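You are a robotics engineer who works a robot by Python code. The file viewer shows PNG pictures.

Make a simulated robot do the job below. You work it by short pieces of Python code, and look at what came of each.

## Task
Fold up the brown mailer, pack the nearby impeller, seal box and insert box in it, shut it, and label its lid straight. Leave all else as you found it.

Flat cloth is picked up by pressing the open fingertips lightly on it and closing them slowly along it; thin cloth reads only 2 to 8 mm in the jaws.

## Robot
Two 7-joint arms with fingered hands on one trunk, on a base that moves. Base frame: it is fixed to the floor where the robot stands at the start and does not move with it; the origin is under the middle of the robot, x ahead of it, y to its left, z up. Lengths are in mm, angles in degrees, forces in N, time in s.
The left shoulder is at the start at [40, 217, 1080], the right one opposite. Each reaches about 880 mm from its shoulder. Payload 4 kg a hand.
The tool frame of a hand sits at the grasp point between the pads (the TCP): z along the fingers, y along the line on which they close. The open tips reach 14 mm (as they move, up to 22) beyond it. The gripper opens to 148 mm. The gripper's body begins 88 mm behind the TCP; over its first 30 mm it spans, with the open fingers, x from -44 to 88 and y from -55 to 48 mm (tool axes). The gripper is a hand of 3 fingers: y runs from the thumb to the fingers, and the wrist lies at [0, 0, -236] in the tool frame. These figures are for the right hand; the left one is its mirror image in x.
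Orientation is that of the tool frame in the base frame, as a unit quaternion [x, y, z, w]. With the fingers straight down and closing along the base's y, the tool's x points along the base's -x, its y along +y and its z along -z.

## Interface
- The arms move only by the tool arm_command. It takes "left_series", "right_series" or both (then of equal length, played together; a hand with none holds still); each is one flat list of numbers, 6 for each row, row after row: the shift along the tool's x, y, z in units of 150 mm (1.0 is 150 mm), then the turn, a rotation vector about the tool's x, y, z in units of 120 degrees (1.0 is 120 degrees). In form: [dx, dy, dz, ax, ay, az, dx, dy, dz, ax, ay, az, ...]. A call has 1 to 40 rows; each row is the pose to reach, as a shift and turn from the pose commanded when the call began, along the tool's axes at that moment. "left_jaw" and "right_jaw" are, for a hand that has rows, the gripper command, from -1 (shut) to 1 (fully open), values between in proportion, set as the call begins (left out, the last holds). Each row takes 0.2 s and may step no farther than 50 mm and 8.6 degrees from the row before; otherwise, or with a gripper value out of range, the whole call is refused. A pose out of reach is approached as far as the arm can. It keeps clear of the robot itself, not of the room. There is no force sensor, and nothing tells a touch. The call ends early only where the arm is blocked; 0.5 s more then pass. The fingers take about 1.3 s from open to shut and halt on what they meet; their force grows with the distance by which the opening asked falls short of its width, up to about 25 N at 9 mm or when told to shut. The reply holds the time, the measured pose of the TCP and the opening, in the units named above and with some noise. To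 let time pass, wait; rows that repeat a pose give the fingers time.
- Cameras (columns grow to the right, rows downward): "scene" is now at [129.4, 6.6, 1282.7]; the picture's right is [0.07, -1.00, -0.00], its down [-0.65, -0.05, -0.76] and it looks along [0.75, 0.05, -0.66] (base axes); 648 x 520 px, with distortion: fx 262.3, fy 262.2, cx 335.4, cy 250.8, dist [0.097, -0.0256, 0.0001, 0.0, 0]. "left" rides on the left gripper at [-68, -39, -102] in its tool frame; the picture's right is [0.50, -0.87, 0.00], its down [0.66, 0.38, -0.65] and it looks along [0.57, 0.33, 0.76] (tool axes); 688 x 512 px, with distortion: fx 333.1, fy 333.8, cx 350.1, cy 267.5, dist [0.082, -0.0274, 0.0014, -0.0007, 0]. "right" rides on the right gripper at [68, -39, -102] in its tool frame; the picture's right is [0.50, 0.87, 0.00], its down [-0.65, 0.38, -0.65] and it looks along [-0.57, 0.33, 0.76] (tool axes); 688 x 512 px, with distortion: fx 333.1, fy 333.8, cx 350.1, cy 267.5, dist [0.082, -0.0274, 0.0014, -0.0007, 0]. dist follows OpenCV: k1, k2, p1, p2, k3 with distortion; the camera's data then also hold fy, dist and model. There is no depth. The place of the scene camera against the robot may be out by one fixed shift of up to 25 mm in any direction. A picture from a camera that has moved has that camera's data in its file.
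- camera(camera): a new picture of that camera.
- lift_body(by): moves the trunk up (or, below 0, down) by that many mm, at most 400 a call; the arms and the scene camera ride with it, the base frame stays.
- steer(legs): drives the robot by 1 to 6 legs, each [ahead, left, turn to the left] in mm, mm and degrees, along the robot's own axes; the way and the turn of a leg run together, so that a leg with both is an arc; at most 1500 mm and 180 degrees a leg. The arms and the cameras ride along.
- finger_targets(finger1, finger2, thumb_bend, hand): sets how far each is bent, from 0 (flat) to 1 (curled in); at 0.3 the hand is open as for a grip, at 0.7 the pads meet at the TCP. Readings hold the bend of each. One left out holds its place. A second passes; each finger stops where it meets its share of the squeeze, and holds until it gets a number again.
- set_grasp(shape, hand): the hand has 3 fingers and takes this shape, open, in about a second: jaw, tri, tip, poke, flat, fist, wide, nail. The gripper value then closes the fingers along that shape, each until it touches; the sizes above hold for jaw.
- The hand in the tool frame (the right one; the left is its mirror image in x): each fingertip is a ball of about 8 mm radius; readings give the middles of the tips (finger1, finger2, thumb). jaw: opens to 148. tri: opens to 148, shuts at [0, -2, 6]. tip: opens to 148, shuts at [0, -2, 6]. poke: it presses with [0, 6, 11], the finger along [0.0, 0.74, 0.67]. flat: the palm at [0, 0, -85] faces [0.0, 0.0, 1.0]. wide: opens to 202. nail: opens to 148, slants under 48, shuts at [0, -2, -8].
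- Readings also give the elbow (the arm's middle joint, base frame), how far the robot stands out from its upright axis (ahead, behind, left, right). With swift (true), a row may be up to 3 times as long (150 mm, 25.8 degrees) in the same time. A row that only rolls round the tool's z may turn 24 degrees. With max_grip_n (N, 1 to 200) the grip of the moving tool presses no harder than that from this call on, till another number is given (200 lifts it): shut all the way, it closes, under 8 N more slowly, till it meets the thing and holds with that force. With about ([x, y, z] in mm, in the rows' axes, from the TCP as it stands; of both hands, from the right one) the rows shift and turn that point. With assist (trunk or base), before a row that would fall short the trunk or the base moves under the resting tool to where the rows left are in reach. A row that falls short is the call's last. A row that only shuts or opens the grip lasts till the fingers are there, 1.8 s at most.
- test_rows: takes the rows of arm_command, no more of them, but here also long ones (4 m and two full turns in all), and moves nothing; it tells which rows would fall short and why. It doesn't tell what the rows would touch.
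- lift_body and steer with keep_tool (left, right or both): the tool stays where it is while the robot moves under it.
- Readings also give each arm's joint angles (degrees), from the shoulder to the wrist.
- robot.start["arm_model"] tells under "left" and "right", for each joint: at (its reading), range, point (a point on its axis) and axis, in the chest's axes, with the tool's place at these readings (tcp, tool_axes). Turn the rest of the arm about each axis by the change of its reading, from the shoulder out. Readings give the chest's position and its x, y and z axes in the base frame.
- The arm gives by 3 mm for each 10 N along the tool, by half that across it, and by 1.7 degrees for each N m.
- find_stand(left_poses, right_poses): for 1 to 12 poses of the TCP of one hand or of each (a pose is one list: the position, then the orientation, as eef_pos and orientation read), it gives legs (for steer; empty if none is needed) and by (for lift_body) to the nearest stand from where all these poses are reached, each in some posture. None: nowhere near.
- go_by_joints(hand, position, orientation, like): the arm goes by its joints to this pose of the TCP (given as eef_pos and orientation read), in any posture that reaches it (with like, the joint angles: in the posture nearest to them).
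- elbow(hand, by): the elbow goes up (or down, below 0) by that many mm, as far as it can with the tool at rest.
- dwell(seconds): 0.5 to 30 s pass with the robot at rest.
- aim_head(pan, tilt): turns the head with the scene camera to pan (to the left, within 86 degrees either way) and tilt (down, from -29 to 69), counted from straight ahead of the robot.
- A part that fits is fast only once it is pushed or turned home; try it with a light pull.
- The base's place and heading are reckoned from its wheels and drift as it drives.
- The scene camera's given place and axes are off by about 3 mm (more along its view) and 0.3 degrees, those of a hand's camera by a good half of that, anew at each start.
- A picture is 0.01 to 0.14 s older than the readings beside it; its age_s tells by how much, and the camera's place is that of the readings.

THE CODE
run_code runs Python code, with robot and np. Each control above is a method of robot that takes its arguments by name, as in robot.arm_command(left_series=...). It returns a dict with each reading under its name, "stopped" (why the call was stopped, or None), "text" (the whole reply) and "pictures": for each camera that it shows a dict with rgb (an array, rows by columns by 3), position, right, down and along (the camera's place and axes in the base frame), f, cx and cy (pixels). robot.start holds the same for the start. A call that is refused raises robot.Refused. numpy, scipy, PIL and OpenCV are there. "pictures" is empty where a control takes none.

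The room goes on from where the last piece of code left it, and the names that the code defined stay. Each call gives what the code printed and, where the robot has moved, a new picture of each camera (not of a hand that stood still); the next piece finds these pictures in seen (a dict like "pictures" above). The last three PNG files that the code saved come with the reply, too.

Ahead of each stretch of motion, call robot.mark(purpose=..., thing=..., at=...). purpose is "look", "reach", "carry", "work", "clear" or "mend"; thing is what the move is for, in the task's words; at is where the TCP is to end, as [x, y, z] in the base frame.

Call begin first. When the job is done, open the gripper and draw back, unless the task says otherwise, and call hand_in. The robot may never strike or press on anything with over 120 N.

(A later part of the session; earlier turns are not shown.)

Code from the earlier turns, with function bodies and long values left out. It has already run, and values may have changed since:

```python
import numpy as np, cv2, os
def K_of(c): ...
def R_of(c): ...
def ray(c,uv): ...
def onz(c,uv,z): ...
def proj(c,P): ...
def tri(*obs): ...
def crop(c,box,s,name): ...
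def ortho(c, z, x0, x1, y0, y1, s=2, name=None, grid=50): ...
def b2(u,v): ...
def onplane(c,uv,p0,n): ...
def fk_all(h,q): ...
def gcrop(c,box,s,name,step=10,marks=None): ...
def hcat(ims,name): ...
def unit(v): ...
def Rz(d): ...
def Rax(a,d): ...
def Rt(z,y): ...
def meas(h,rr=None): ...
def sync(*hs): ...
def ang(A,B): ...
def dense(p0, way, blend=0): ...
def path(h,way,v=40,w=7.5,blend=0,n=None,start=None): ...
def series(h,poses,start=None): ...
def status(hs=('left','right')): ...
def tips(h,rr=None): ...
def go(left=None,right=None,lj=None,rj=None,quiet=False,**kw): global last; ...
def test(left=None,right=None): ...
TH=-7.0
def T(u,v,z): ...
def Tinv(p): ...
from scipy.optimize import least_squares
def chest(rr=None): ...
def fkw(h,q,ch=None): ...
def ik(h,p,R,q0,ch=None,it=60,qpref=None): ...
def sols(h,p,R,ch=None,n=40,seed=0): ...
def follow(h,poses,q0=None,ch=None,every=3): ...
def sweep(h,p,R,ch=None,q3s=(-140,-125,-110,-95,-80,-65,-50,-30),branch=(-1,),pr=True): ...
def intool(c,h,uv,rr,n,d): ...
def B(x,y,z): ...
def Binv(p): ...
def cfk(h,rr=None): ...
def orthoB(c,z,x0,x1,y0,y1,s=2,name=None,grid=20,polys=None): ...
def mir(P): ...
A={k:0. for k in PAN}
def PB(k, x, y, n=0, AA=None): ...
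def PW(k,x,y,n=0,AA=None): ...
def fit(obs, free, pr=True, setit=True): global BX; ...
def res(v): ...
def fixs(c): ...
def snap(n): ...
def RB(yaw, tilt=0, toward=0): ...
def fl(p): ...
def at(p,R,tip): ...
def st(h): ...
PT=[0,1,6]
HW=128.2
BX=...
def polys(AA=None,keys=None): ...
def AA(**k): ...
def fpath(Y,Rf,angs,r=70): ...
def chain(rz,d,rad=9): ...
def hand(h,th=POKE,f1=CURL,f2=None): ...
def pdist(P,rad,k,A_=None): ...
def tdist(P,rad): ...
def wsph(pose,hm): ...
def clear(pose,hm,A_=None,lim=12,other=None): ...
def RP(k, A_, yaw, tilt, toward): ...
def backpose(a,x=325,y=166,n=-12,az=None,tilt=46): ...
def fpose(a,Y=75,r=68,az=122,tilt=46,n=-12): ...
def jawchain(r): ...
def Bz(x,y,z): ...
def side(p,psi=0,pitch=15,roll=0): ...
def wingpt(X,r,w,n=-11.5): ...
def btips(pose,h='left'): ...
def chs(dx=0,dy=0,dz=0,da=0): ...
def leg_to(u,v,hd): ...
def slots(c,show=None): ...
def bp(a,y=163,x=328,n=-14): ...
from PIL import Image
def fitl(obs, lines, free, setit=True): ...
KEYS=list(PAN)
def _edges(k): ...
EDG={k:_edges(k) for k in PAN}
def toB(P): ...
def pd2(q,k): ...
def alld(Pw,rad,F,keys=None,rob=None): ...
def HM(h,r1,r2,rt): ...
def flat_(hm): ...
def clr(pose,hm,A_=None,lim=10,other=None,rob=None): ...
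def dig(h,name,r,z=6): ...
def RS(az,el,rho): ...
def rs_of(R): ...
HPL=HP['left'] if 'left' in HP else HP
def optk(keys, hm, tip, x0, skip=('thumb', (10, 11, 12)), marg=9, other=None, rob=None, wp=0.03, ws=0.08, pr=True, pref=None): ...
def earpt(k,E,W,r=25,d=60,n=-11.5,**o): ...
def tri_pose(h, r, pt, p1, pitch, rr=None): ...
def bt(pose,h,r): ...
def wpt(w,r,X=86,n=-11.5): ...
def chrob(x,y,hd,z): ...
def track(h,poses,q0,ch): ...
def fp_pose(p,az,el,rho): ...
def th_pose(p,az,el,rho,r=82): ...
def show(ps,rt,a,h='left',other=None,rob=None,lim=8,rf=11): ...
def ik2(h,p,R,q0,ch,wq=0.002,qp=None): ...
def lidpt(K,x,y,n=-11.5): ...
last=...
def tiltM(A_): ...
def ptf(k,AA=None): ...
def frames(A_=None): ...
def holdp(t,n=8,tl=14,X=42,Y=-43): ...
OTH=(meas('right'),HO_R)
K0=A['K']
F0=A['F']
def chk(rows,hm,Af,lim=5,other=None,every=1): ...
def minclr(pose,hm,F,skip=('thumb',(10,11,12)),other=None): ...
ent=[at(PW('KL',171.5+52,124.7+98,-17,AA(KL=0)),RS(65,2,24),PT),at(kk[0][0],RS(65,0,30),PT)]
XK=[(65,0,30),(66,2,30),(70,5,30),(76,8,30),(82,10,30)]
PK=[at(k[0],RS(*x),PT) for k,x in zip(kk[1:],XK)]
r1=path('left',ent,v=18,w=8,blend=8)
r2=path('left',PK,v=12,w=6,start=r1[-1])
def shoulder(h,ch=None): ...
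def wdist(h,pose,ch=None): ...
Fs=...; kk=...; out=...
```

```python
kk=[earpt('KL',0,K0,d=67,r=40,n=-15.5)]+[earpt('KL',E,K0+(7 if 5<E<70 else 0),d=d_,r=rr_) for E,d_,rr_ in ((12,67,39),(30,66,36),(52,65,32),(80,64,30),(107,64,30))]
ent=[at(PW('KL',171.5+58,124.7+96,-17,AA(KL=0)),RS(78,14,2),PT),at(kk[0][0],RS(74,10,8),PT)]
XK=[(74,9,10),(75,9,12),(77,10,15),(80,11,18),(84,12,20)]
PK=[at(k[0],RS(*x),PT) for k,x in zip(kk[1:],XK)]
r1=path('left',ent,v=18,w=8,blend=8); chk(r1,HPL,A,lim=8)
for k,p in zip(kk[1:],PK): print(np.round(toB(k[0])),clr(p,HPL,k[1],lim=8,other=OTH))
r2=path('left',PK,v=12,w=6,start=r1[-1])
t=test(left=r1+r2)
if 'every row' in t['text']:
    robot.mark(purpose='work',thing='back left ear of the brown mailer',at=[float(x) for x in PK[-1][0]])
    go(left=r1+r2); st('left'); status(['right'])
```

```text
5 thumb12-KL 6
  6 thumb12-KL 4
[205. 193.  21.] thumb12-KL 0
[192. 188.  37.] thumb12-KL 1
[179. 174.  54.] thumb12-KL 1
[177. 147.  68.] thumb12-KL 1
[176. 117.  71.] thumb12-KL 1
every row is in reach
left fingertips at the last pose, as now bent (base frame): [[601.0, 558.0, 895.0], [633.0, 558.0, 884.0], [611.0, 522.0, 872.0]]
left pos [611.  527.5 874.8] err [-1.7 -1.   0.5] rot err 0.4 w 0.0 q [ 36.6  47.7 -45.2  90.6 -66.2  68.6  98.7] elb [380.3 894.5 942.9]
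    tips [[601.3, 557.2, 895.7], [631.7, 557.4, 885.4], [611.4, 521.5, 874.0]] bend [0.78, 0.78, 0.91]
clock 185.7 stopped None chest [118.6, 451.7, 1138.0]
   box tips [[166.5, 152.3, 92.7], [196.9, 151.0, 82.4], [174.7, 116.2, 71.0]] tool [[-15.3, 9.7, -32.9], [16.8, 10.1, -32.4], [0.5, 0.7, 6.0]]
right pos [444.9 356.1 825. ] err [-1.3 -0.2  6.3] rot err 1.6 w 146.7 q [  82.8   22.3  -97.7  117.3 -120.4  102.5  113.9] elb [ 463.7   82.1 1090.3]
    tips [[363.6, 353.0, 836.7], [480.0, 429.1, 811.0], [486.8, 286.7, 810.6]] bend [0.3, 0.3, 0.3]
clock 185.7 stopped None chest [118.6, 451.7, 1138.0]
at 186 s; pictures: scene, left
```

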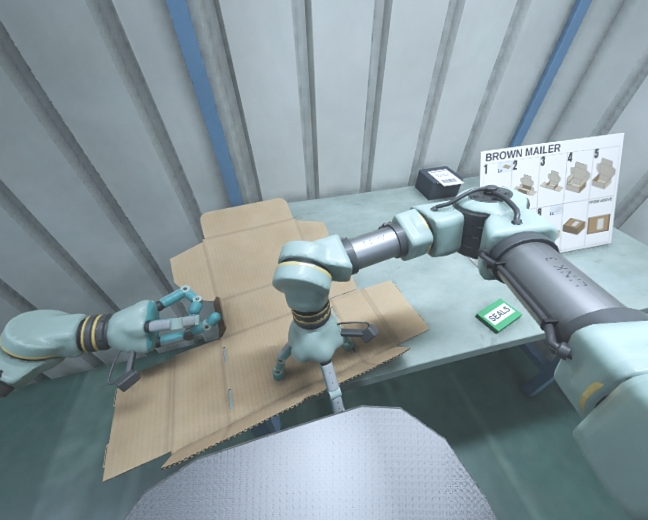

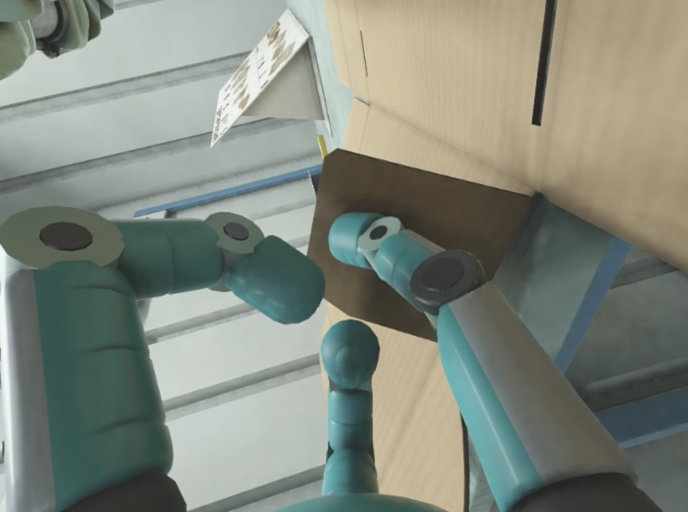

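```python
rx,ry,rh=last['robot x, y, heading']; print(toB(np.array([rx,ry,803])+Rz(rh)@[230,160,0]))
A.update(KL=50.)
kf=[earpt('FL',0,F0,d=66,r=30,n=-16)]+[earpt('FL',E,F0+(6 if 5<E<70 else 0),d=d_,r=rr_) for E,d_,rr_ in ((12,66,30),(30,65,30),(52,64,30),(80,63,30),(107,63,30))]
Fs=[frames(k[1]) for k in kf]; out=[]
for az in (85,95,105,115,125):
    for el in (5,15,25,35,45):
        for rho in (-30,0,20,40,60):
            R=RS(az,el,rho); out.append(([round(minclr(at(k[0],R,PT),HPL,F)) for k,F in zip(kf,Fs)],(az,el,rho)))
for o in sorted(out,key=lambda o:-min(o[0][:5]))[:12]: print(o)
sc=snap('scene')
tk=np.array([[rx,ry,0]+Rz(rh)@np.array(p) for p in [(230,160,1030),(230,-160,1030)]]); print(proj(sc,tk))
for z in (1030,1000): print([np.round((onz(sc,uv,z)-[rx,ry,0])@Rz(rh)) for uv in ((196,458),(362,406),(402,407),(447,440),(128,515),(493,515))])
```

```text
[-73.3 191.8   0. ]
([5, 6, 10, 13, 15, 12], (85, 15, 20))
([5, 5, 9, 13, 15, 13], (85, 25, 20))
([5, 8, 12, 14, 15, 11], (95, 15, 20))
([6, 4, 8, 12, 14, 13], (85, 15, 0))
([4, 7, 10, 13, 10, -18], (105, 15, 40))
([3, 5, 9, 14, 15, 12], (85, 15, 40))
([5, 3, 7, 12, 15, 14], (85, 25, 0))
([3, 6, 9, 14, 14, 5], (95, 15, 40))
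([3, 11, 6, 13, 13, -11], (105, 5, 20))
([4, 2, 6, 10, 13, 10], (95, 15, -30))
([2, 6, 10, 13, 15, 12], (95, 15, 0))
([2, 1, 5, 10, 14, 15], (95, 25, -30))
[[ 96.  467. ]
 [425.6 367.6]]
[array([ 212.,   79., 1030.]), array([ 211.,  -77., 1030.]), array([ 200., -116., 1030.]), array([ 166., -145., 1030.]), array([ 190.,  125., 1030.]), array([ 116., -152., 1030.])]
[array([ 221.,   89., 1000.]), array([ 220.,  -82., 1000.]), array([ 208., -125., 1000.]), array([ 170., -157., 1000.]), array([ 196.,  140., 1000.]), array([ 115., -165., 1000.])]
at 186 s; pictures: none, as the robot has not moved
```

```python
TP=np.array([(226,88),(210,130),(170,160),(-100,168),(-100,-168),(170,-160),(210,-130),(226,-88)],float); EDG['trunk']=(TP,np.roll(TP,-1,0))
def alld(Pw,rad,F,keys=None,rob=None):
    Pb=toB(Pw); o={}
    for k in keys or KEYS:
        R,t=F[k]; q=(Pb-t)@R; o[k]=np.hypot(pd2(q,k),np.maximum(np.abs(q[:,2]+1.5)-1.5,0))-rad
    q=(Pw-np.r_[T(0,0,0)[:2],0])@Rz(TH); d=np.stack([np.maximum(-q[:,0]-3,0)+np.maximum(q[:,0]-680,0),np.maximum(q[:,1]-11,0),np.maximum(q[:,2]-800,0)+np.maximum(765-q[:,2],0)],1)
    dd=np.linalg.norm(d,axis=1); o['table']=np.where(dd>0,dd,-np.minimum(800-q[:,2],np.minimum(11-q[:,1],q[:,0]+3)))-rad
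    rx,ry,rh=rob or last['robot x, y, heading']; q=(Pw-[rx,ry,0])@Rz(rh)
    o['trunk']=np.hypot(pd2(q,'trunk'),np.maximum(q[:,2]-(last['chest position'][2]-111),0))-rad
    return o
out=[]
for az in (95,105,115,125):
    for el in (5,15,25,35):
        for rho in (0,20,40):
            R=RS(az,el,rho); out.append(([round(minclr(at(k[0],R,PT),HPL,F)) for k,F in zip(kf,Fs)],(az,el,rho)))
for o in sorted(out,key=lambda o:-min(o[0][:5]))[:8]: print(o)
```

```text
([15, 12, 14, 13, 11, -7], (115, 5, 20))
([14, 12, 14, 15, 11, -8], (115, 15, 20))
([12, 10, 13, 15, 14, 10], (105, 15, 20))
([9, 9, 12, 12, 10, 7], (105, 25, 20))
([9, 10, 11, 11, 13, 4], (115, 5, 0))
([10, 8, 12, 14, 15, 11], (95, 15, 20))
([10, 8, 12, 14, 14, 9], (105, 15, 0))
([7, 7, 11, 14, 14, 12], (95, 25, 20))
at 186 s; pictures: none, as the robot has not moved
```

```python
XF=[(109,14,20),(109,14,20),(108,14,20),(106,14,20),(103,14,20),(100,14,20)]
PF=[at(k[0],RS(*x),PT) for k,x in zip(kf,XF)]
way=[at(Bz(165,200,75),RS(88,14,20),PT),at(Bz(40,232,55),RS(103,18,20),PT),at(PW('FL',-36,124.7+98,-17,AA(FL=0)),RS(108,16,20),PT),PF[0]]
r1=path('left',way[:3],v=36,w=7,blend=20); r1+=path('left',way[3:],v=16,start=r1[-1])
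chk(r1,HPL,lambda i:AA(KL=107 if i<1 else 85 if i<2 else 50),lim=8,other=OTH)
r2=path('left',PF[1:],v=12,w=6,start=r1[-1])
t=test(left=r1+r2); print(len(r1),len(r2))
if 'every row' in t['text']:
    last=robot.dwell(seconds=4)
    robot.mark(purpose='work',thing='front left ear of the brown mailer',at=[float(x) for x in PF[-1][0]])
    go(left=r1+r2); st('left'); status(['right'])
```

```text
10 thumb12-FL 5
  11 thumb12-FL 5
every row is in reach
left fingertips at the last pose, as now bent (base frame): [[454.0, 546.0, 884.0], [484.0, 556.0, 873.0], [474.0, 515.0, 861.0]]
12 11
left pos [473.6 520.7 861. ] err [ 0.5 -0.8 -1.7] rot err 0.2 w 0.0 q [ 30.6  69.  -70.7 130.2 -38.9   8.5 103.1] elb [ 306.3  979.7 1009.3]
    tips [[456.4, 545.9, 882.9], [485.4, 554.8, 872.5], [475.0, 514.4, 860.6]] bend [0.78, 0.78, 0.92]
clock 195.5 stopped None chest [117.4, 453.0, 1139.1]
   box tips [[21.2, 148.4, 79.9], [50.6, 155.8, 69.5], [38.1, 116.0, 57.6]] tool [[-15.3, 9.7, -32.9], [16.8, 10.1, -32.4], [-0.5, 1.1, 6.3]]
right pos [445.5 356.5 825.2] err [-0.7  0.2  6.5] rot err 1.7 w 147.7 q [  82.7   22.6  -97.4  117.3 -120.3  102.2  113.8] elb [ 460.9   80.2 1093. ]
    tips [[364.2, 353.6, 836.7], [480.8, 429.1, 810.6], [487.4, 286.2, 810.2]] bend [0.3, 0.3, 0.3]
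clock 195.5 stopped None chest [117.4, 453.0, 1139.1]
at 195 s; pictures: scene, left
```

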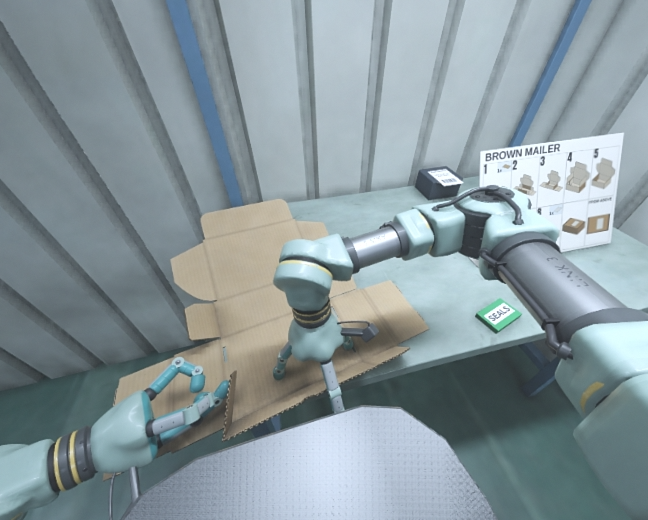

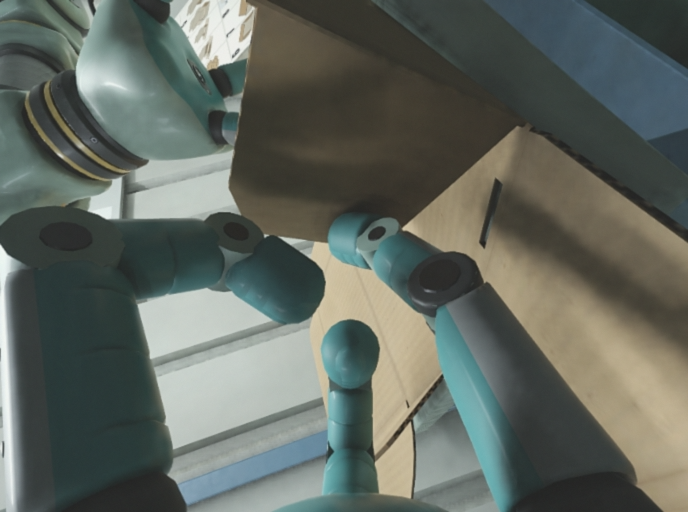

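```python
sc=snap('scene'); lc=snap('left')
A.update(KL=45.,FL=107.)
a=gcrop(sc,(160,280,260,360),9,None,step=10,marks=polys(keys=['KL','K','OL','DL']))
Image.fromarray(a).save('/tmp/a.png')
gcrop(lc,(150,0,688,512),1.8,'/tmp/b.png',step=20,marks=polys(keys=['KL','FL','F','OL']));
```

```text
at 195 s; pictures: a.png, b.png
```

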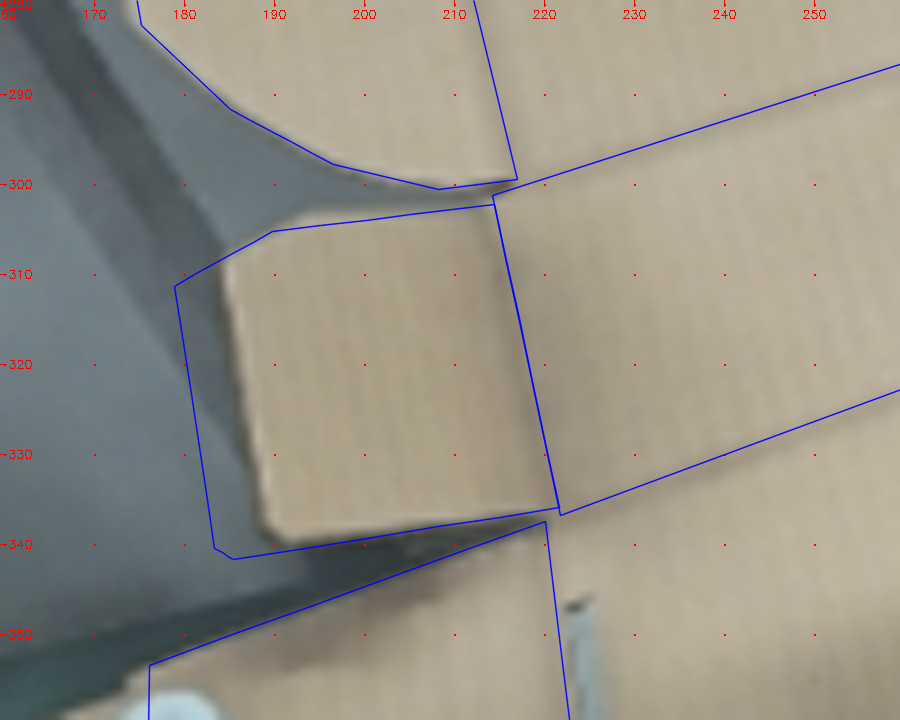

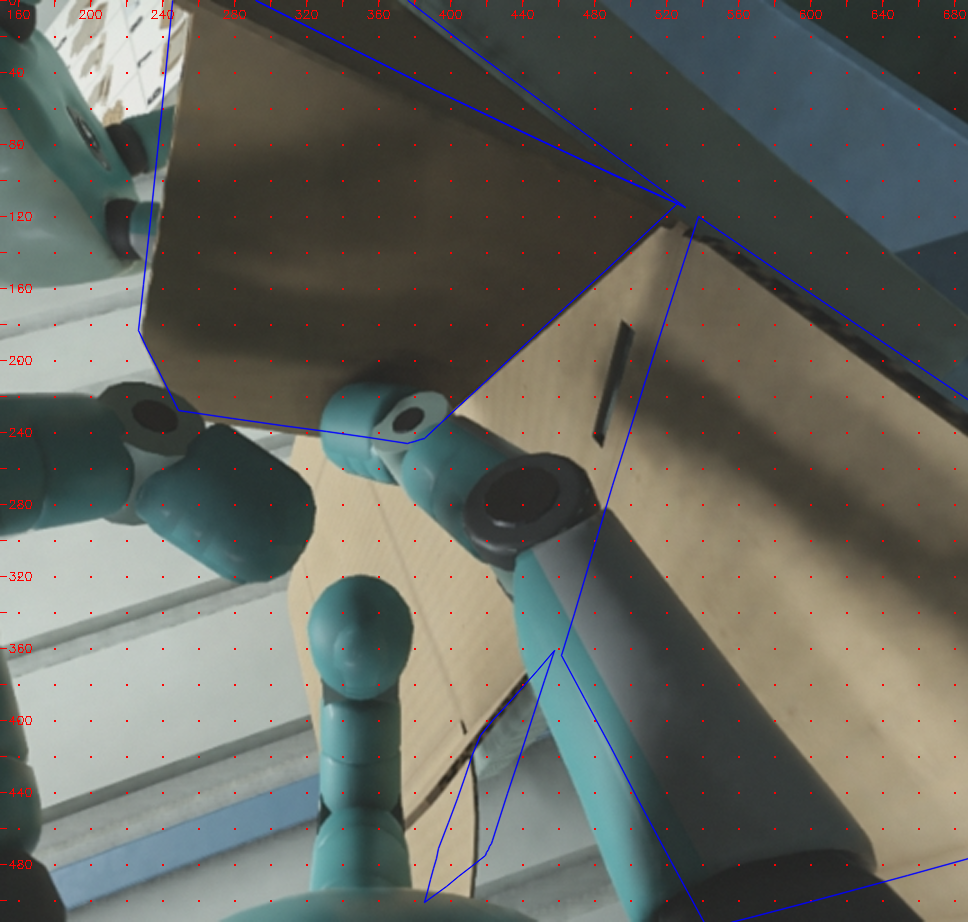

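```python
obsL=[(lc,(498,180),'base',23,122),(lc,(482,246),'base',58,122),(lc,(442,375),'base',172,126.5),(lc,(529,127),'base',0,127)]
fitl(obsL,[],['x','y'],setit=False)
fitl(obsL,[],['x','y','z'],setit=False)
ob=slots(sc); fitl(ob,[],['x','y'],setit=False)
fitl([(sc,(184.7,308),'KL',236.5,203.6),(sc,(193.5,303),'KL',248.5,180.4),(sc,(189,338),'KL',176.5,203.6),(sc,(171,259),'DL',388,193.3)],[],['K','KL'])
K0=A['K']
def wpt(w,r,X=86,n=-11.5,**o): 
    e=np.interp(w,[35,90],[54,88]); a=AA(**{**dict(OL=w,KL=e,FL=e),**o}); return PW('OL',X,HW+r,n,a),a
kw_=[wpt(0,157,n=-16),wpt(10,156),wpt(25,150),wpt(45,112),wpt(65,76),wpt(92,70)]
Fs=[frames(k[1]) for k in kw_]
for i,(k,F) in enumerate(zip(kw_,Fs)):
    out=[]
    for az in (90,100,110):
        for el in (-25,-15,-5,5,15):
            for rho in (-20,0,20):
                ps=at(k[0],RS(az,el,rho),PT); out.append((round(minclr(ps,HPL,F)),(az,el,rho),round(wdist('left',ps))))
    print(i,sorted(out,key=lambda o:-o[0])[:1],[o for o in out if o[1][0]==100 and o[1][2]==0])
```

```text
o [448.4 395.1   0. ] T [  16.  -152.1] a 2.9 {} res [ 2.2  1.6 14.1  1.8] []
o [433.7 405.7  12.2] T [   0.2 -143.4] a 2.9 {} res [1.5 4.1 5.7 3.4] []
slot (131, 121.8) seen 128.8 123.7 len 38.0
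o [440.4 398.5   0. ] T [   7.7 -149.7] a 2.9 {} res [0.] []
o [442.8 396.6   0. ] T [  10.3 -151.3] a 2.9 {'K': 23, 'KL': 57} res [0.7 0.2 0.8 2. ] []
0 [(15, (90, -25, -20), 610)] [(7, (100, -25, 0), 588), (3, (100, -15, 0), 563), (1, (100, -5, 0), 535), (-1, (100, 5, 0), 507), (1, (100, 15, 0), 478)]
1 [(14, (90, -25, -20), 586)] [(7, (100, -25, 0), 564), (4, (100, -15, 0), 539), (2, (100, -5, 0), 513), (1, (100, 5, 0), 486), (3, (100, 15, 0), 458)]
2 [(15, (90, -25, 20), 554)] [(10, (100, -25, 0), 530), (4, (100, -15, 0), 507), (0, (100, -5, 0), 482), (-3, (100, 5, 0), 456), (-3, (100, 15, 0), 431)]
3 [(15, (90, -25, 0), 523)] [(14, (100, -25, 0), 499), (13, (100, -15, 0), 473), (7, (100, -5, 0), 447), (1, (100, 5, 0), 421), (-8, (100, 15, 0), 397)]
4 [(15, (90, -5, 0), 467)] [(12, (100, -25, 0), 492), (13, (100, -15, 0), 465), (14, (100, -5, 0), 437), (12, (100, 5, 0), 410), (6, (100, 15, 0), 384)]
5 [(14, (90, 15, -20), 406)] [(7, (100, -25, 0), 482), (9, (100, -15, 0), 453), (11, (100, -5, 0), 424), (12, (100, 5, 0), 397), (14, (100, 15, 0), 372)]
at 195 s; pictures: none, as the robot has not moved
```

```python
BX['o']=BX['o']+[2.5,0,0]; A.update(KL=57.,FL=55.)
kw_=[wpt(0,156,n=-17),wpt(10,154),wpt(25,146),wpt(45,108),wpt(65,75),wpt(93,70)]
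XW=[(90,-12,0),(90,-14,0),(90,-17,0),(90,-16,0),(90,-8,0),(90,2,0)]
PWg=[at(k[0],RS(*x),PT) for k,x in zip(kw_,XW)]
for k,p in zip(kw_,PWg): print(np.round(toB(k[0])),round(wdist('left',p)),clr(p,HPL,k[1],lim=10,other=OTH))
way=[at(Bz(35,200,66),RS(98,14,18),PT),at(Bz(70,322,40),RS(92,2,8),PT),at(Bz(84,322,-14),RS(90,-10,2),PT)]
r1=path('left',way,v=34,w=7,blend=14); r1+=path('left',PWg[:1],v=16,start=r1[-1])
chk(r1,HPL,lambda i:AA(FL=107 if i<1 else 75 if i<2 else 55),lim=9,other=OTH)
r2=path('left',PWg[1:],v=18,w=6,start=r1[-1])
follow('left',r1+r2,every=3); t=test(left=r1+r2); print(len(r1),len(r2))
```

```text
[ 86. 284. -17.] 581 thumb12-IL 6, f18-IL 8, f28-IL 8
[ 86. 282.  15.] 562 thumb12-IL 1, f18-IL 8, f28-IL 8
[ 86. 265.  51.] 538 thumb12-IL 0, f18-IL 9, f28-IL 9
[ 86. 213.  68.] 506 thumb12-IL 1
[ 86. 170.  63.] 477 thumb12-OL 0, thumb12-RL 4, thumb12-IL 9
[ 86. 136.  71.] 439 thumb12-OL 1, thumb12-RL 7
  9 thumb12-IL 8
  10 thumb12-IL 5
  11 thumb12-IL 6, f18-IL 8, f28-IL 8
0 [471.5 551.9 865.2] q [ 20.  72. -58. 128. -37.  18.  96.] e 0 0 elb [ 277.  995. 1016.] wr [423. 775. 922.]
3 [477.6 641.5 861.3] q [  1.  77. -39. 113. -25.  47.  64.] e 0 0 elb [ 242. 1012. 1041.] wr [440. 870. 903.]
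6 [499.  725.5 837.6] q [  4.  70. -37.  85. -36.  86.  40.] e 0 0 elb [249. 995. 997.] wr [479. 960. 842.]
9 [513.9 715.6 785.9] q [ 13.  53. -40.  61. -49. 111.  20.] e 0 0 elb [282. 933. 914.] wr [502. 947. 742.]
12 [516.6 689.2 800.8] q [ 11.  52. -39.  67. -46. 105.  23.] e 0 0 elb [277. 931. 909.] wr [505. 919. 748.]
15 [517.4 672.9 848.4] q [  9.  55. -35.  78. -39.  97.  29.] e 0 0 elb [268. 944. 920.] wr [506. 898. 781.]
18 [519.7 626.2 866.3] q [  9.  54. -35.  87. -35.  84.  36.] e 0 0 elb [269. 940. 916.] wr [508. 852. 801.]
21 [522.3 575.8 864.6] q [ 12.  54. -39.  97. -37.  66.  48.] e 0 0 elb [281. 941. 922.] wr [510. 809. 833.]
23 [524.  542.8 872.7] q [ 19.  58. -45. 106. -42.  50.  65.] e 0 0 elb [301. 949. 945.] wr [512. 778. 881.]
every row is in reach
left fingertips at the last pose, as now bent (base frame): [[505.0, 574.0, 883.0], [538.0, 576.0, 883.0], [523.0, 536.0, 873.0]]
12 12
at 195 s; pictures: scene
```

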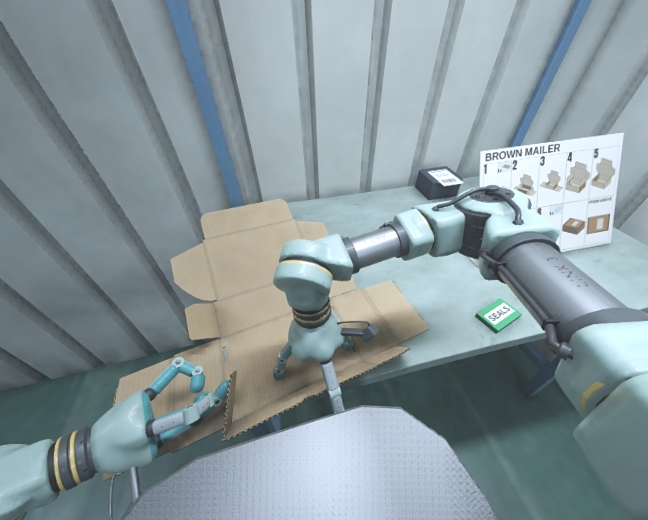

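```python
PWg[0]=at(wpt(0,156,n=-20)[0],RS(90,-12,0),PT)
way[2]=at(Bz(84,322,-19),RS(90,-10,2),PT)
r1=path('left',way,v=34,w=7,blend=14); r1+=path('left',PWg[:1],v=16,start=r1[-1])
r2=path('left',PWg[1:5],v=18,w=6,start=r1[-1])
last=robot.dwell(seconds=3)
robot.mark(purpose='work',thing='left side wall of the brown mailer',at=[float(x) for x in PWg[-1][0]])
go(left=r1+r2); st('left'); status(['right'])
A.update(OL=65.,KL=68.,FL=72.)
sc=snap('scene'); gcrop(sc,(120,260,340,480),5,'/tmp/a.png',step=0,marks=polys(keys=['KL','FL','OL','IL','F']));
```

```text
left pos [521.2 578.  862.1] err [-1.   1.1 -2.2] rot err 0.2 w 0.0 q [ 12.1  55.4 -39.5  97.6 -35.1  66.2  46.8] elb [279.8 943.3 923.9]
    tips [[504.3, 611.1, 867.0], [536.3, 612.3, 867.4], [522.0, 571.1, 863.1]] bend [0.78, 0.78, 0.9]
clock 203.4 stopped None chest [117.7, 453.4, 1138.8]
   box tips [[69.8, 211.3, 64.0], [101.9, 210.8, 64.4], [85.5, 170.4, 60.1]] tool [[-15.3, 9.7, -32.9], [16.8, 10.1, -32.4], [0.5, 0.0, 7.0]]
right pos [446.  356.7 825.8] err [-0.2  0.4  7.1] rot err 1.9 w 148.1 q [  82.7   22.6  -97.5  117.5 -120.5  102.2  114. ] elb [ 458.8   82.5 1092.3]
    tips [[364.6, 353.8, 837.1], [481.3, 429.3, 811.1], [487.7, 285.9, 811.7]] bend [0.3, 0.3, 0.3]
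clock 203.4 stopped None chest [117.7, 453.4, 1138.8]
at 203 s; pictures: scene, left, a.png
```

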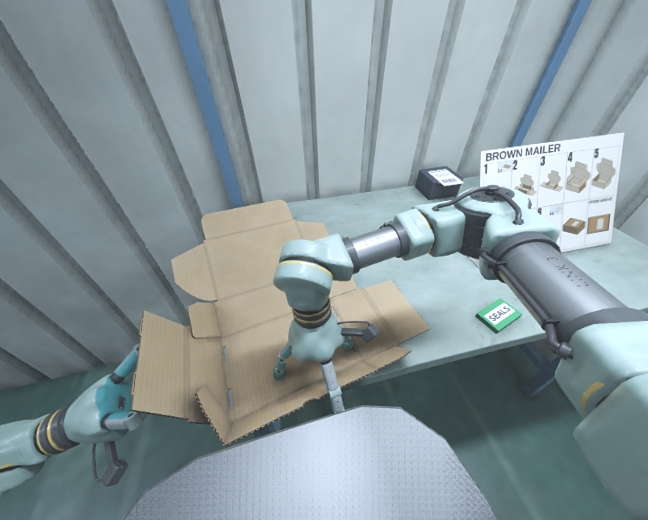

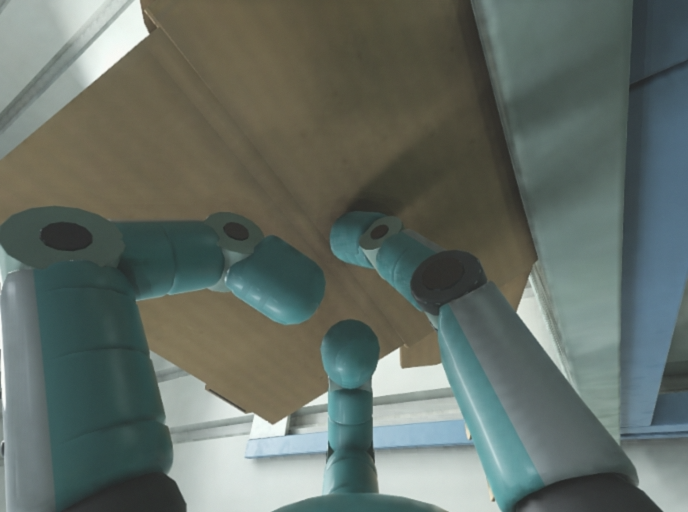

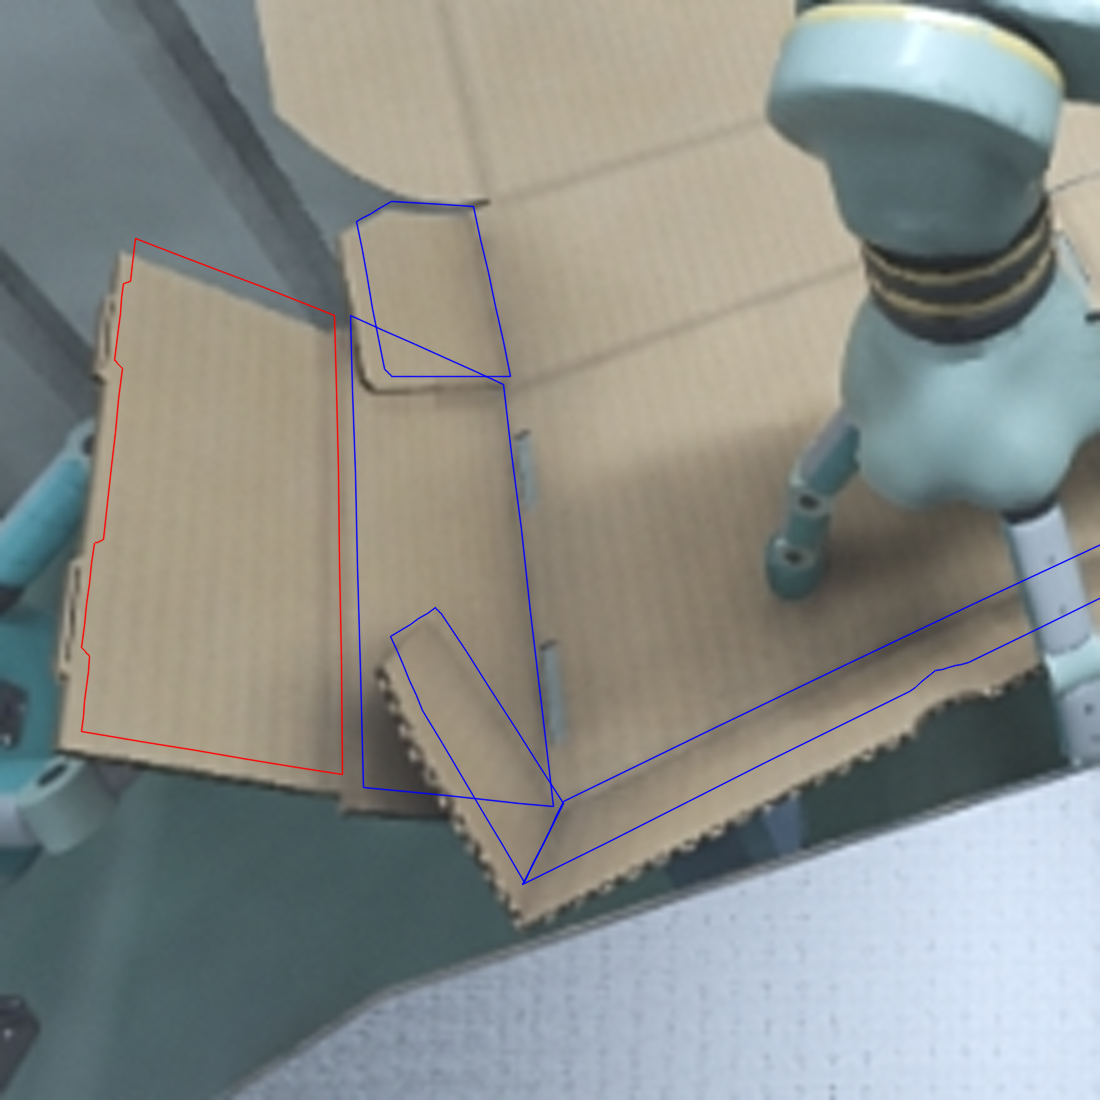

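```python
r3=path('left',[at(wpt(80,72)[0],RS(90,-3,0),PT),at(wpt(95,70)[0],RS(90,2,0),PT)],v=10,w=4)
go(left=r3); st('left'); status(['right'])
A.update(OL=92.,KL=90.,FL=90.)
sc=snap('scene'); gcrop(sc,(120,260,340,480),5,'/tmp/a.png',step=0,marks=polys(keys=['KL','FL','OL','IL','F']));
```

```text
left pos [523.7 541.5 870.9] err [-0.4  1.1 -2.1] rot err 0.3 w 0.0 q [ 19.5  58.5 -46.  107.8 -40.2  49.2  64. ] elb [304.1 949.9 950. ]
    tips [[506.8, 573.2, 881.8], [538.9, 574.3, 882.1], [524.6, 534.5, 870.6]] bend [0.78, 0.78, 0.91]
clock 204.8 stopped None chest [117.8, 453.4, 1138.8]
   box tips [[70.4, 173.2, 78.8], [102.5, 172.7, 79.1], [86.2, 133.7, 67.6]] tool [[-15.3, 9.7, -32.9], [16.8, 10.1, -32.4], [0.5, 0.0, 7.0]]
right pos [446.1 356.7 825.8] err [-0.1  0.4  7.1] rot err 1.9 w 148.1 q [  82.7   22.6  -97.5  117.5 -120.5  102.2  114. ] elb [ 458.8   82.5 1092.3]
    tips [[364.7, 353.8, 837.1], [481.4, 429.3, 811.1], [487.8, 285.9, 811.7]] bend [0.3, 0.3, 0.3]
clock 204.8 stopped None chest [117.8, 453.4, 1138.8]
at 205 s; pictures: scene, left, a.png
```

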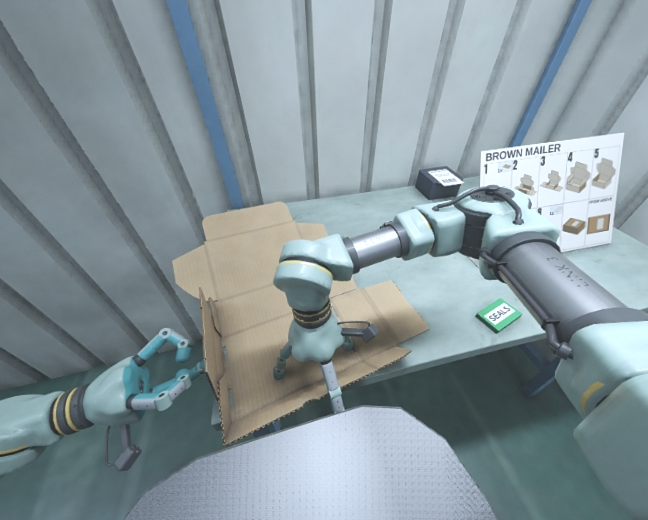

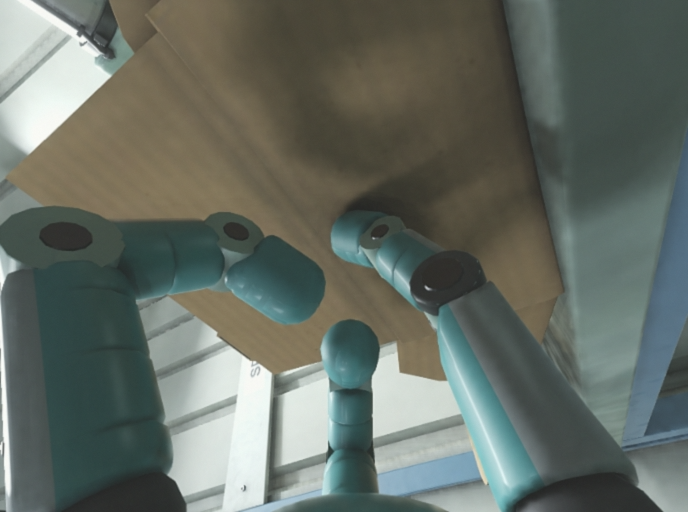

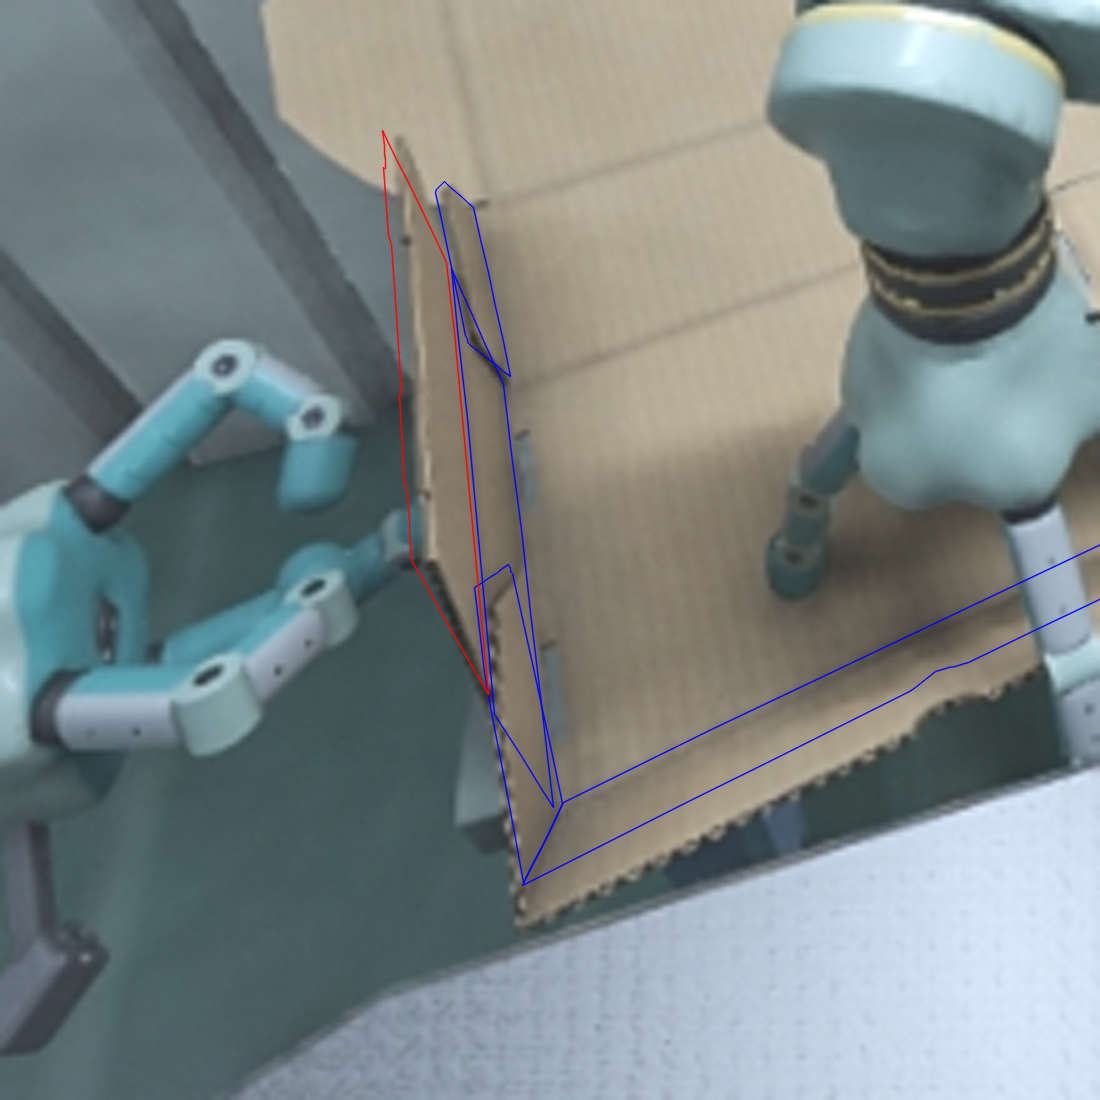

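```python
def fitl(obs,lines,free,setit=True):
    o0=BX['o'].copy(); a0=BX['a']; A0=dict(A)
    def put(v):
        d=dict(zip(free,v)); BX['o']=o0+[d.get('x',0),d.get('y',0),d.get('z',0)]; BX['a']=a0+d.get('a',0)
        for k in d:
            if k in A: A[k]=A0[k]+d[k]
    def res(v):
        put(v); o=[]
        for c,uv,k,*xy in obs:
            oo,d=ray(c,uv); P=PW(k,*xy)-oo; o+=list(P-d*(P@d))
        for c,uv,k,p,q in lines:
            oo,d=ray(c,uv); P=PW(k,*p); Q=PW(k,*q); n=np.cross(d,Q-P); n/=np.linalg.norm(n); o.append((P-oo)@n)
        return np.r_[o,np.array(v)*0.003]
    s=least_squares(res,np.zeros(len(free)),x_scale=5); r=res(s.x); e=r[:3*len(obs)].reshape(-1,3)
    print('o',BX['o'],'T',Tinv(BX['o'])[:2],'a %.1f'%BX['a'],{k:round(A[k]) for k in free if k in A},'res',np.linalg.norm(e,axis=1),r[3*len(obs):3*len(obs)+len(lines)])
    if not setit: BX['o']=o0; BX['a']=a0; A.update(A0)
lc=snap('left'); rc=snap('right')
A.update(OL=94.,F=48.,K=21.)
gcrop(lc,(0,0,688,512),1.9,'/tmp/a.png',step=20,marks=polys(keys=['KL','FL','OL','IL']));
gcrop(rc,(0,0,688,512),1.9,'/tmp/b.png',step=20,marks=polys(keys=['base','F','FL','OL']));
for r in (12,16,20,25): print(r,[ (F_,clr(meas('right'),HM('right',r,82,82),AA(F=F_),lim=6).split('f1')[1][:10]) for F_ in (80,87) if 'f1' in clr(meas('right'),HM('right',r,82,82),AA(F=F_),lim=6)],toB(meas('right')[0]+meas('right')[1]@dig('right','f1',r)))
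```

```text
12 [(80, '12-F -0, f'), (87, '12-F 2, f2')] [-14.2 -39.8  19.5]
16 [(80, '12-F 3, f2'), (87, '12-F 6, f2')] [-18.1 -39.8  20.3]
20 [] [-22.  -39.8  21.1]
25 [] [-26.9 -39.7  22.2]
at 205 s; pictures: a.png, b.png
```

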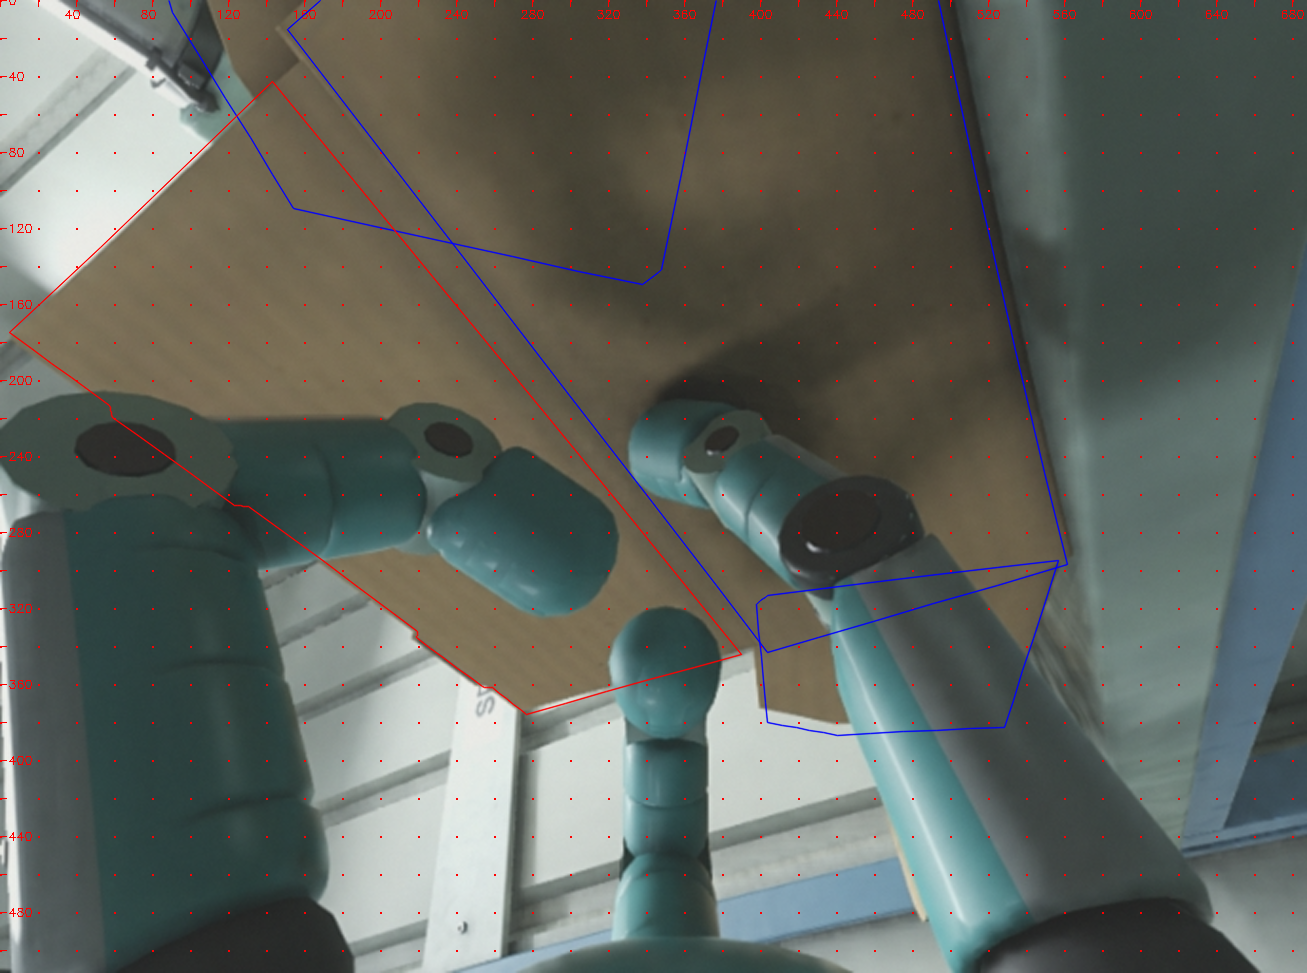

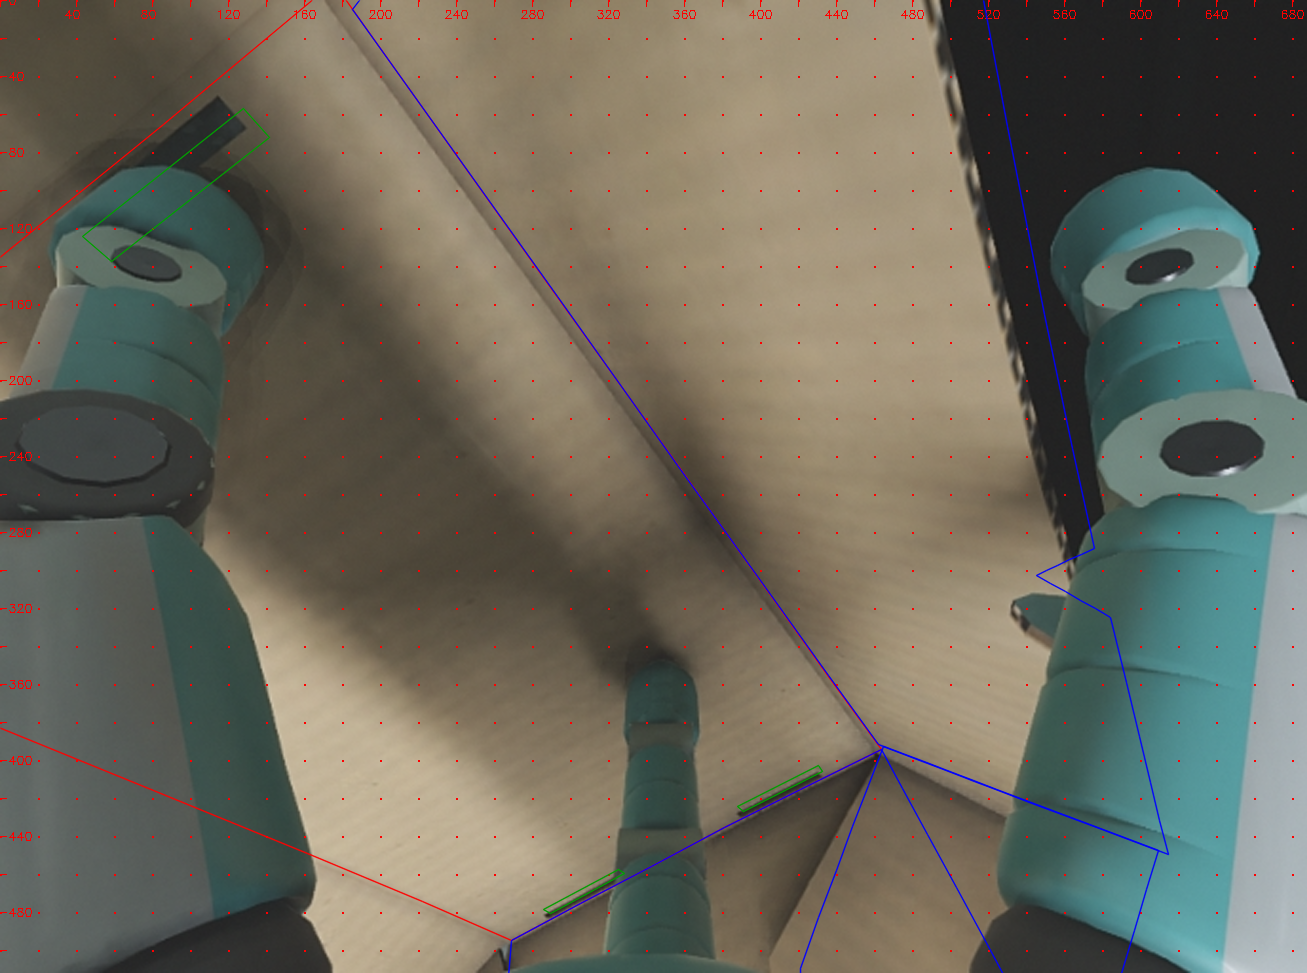

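```python
robot.mark(purpose='work',thing='front wall of the brown mailer',at=[float(x) for x in meas('right')[0]])
last=robot.finger_targets(finger1=0.70,hand='right'); status(); st('right')
A.update(F=87.)
sc=snap('scene'); rc=snap('right'); lc=snap('left')
gcrop(sc,(150,260,430,480),4,'/tmp/a.png',step=0,marks=polys(keys=['KL','FL','OL','IL','F','FR']));
gcrop(rc,(0,0,688,512),1.6,'/tmp/b.png',step=20,marks=polys(keys=['base','F','FL','OL']));
```

```text
left pos [523.3 541.4 870.7] err [-0.8  1.  -2.3] rot err 0.1 w 0.0 q [ 19.5  58.5 -46.  107.8 -40.2  49.3  63.9] elb [303.4 950.3 949.4]
    tips [[506.4, 573.1, 881.5], [538.5, 574.3, 881.9], [522.9, 534.9, 870.9]] bend [0.78, 0.78, 0.91]
right pos [445.8 356.7 825.8] err [-0.4  0.4  7.1] rot err 1.8 w 96.2 q [  82.7   22.6  -97.5  117.5 -120.4  102.2  113.9] elb [ 461.1   81.2 1091.3]
    tips [[401.1, 354.7, 824.1], [481.1, 429.4, 811.4], [487.6, 287.0, 810.9]] bend [0.49, 0.3, 0.31]
clock 205.8 stopped None chest [117.8, 453.4, 1138.8]
   box tips [[-46.2, -39.7, 21.1], [37.4, 30.9, 8.4], [36.8, -111.6, 7.9]] tool [[37.6, 21.6, 11.1], [-70.7, 41.2, 6.2], [0.2, -82.4, 6.1]]
at 206 s; pictures: scene, right, a.png, b.png
```

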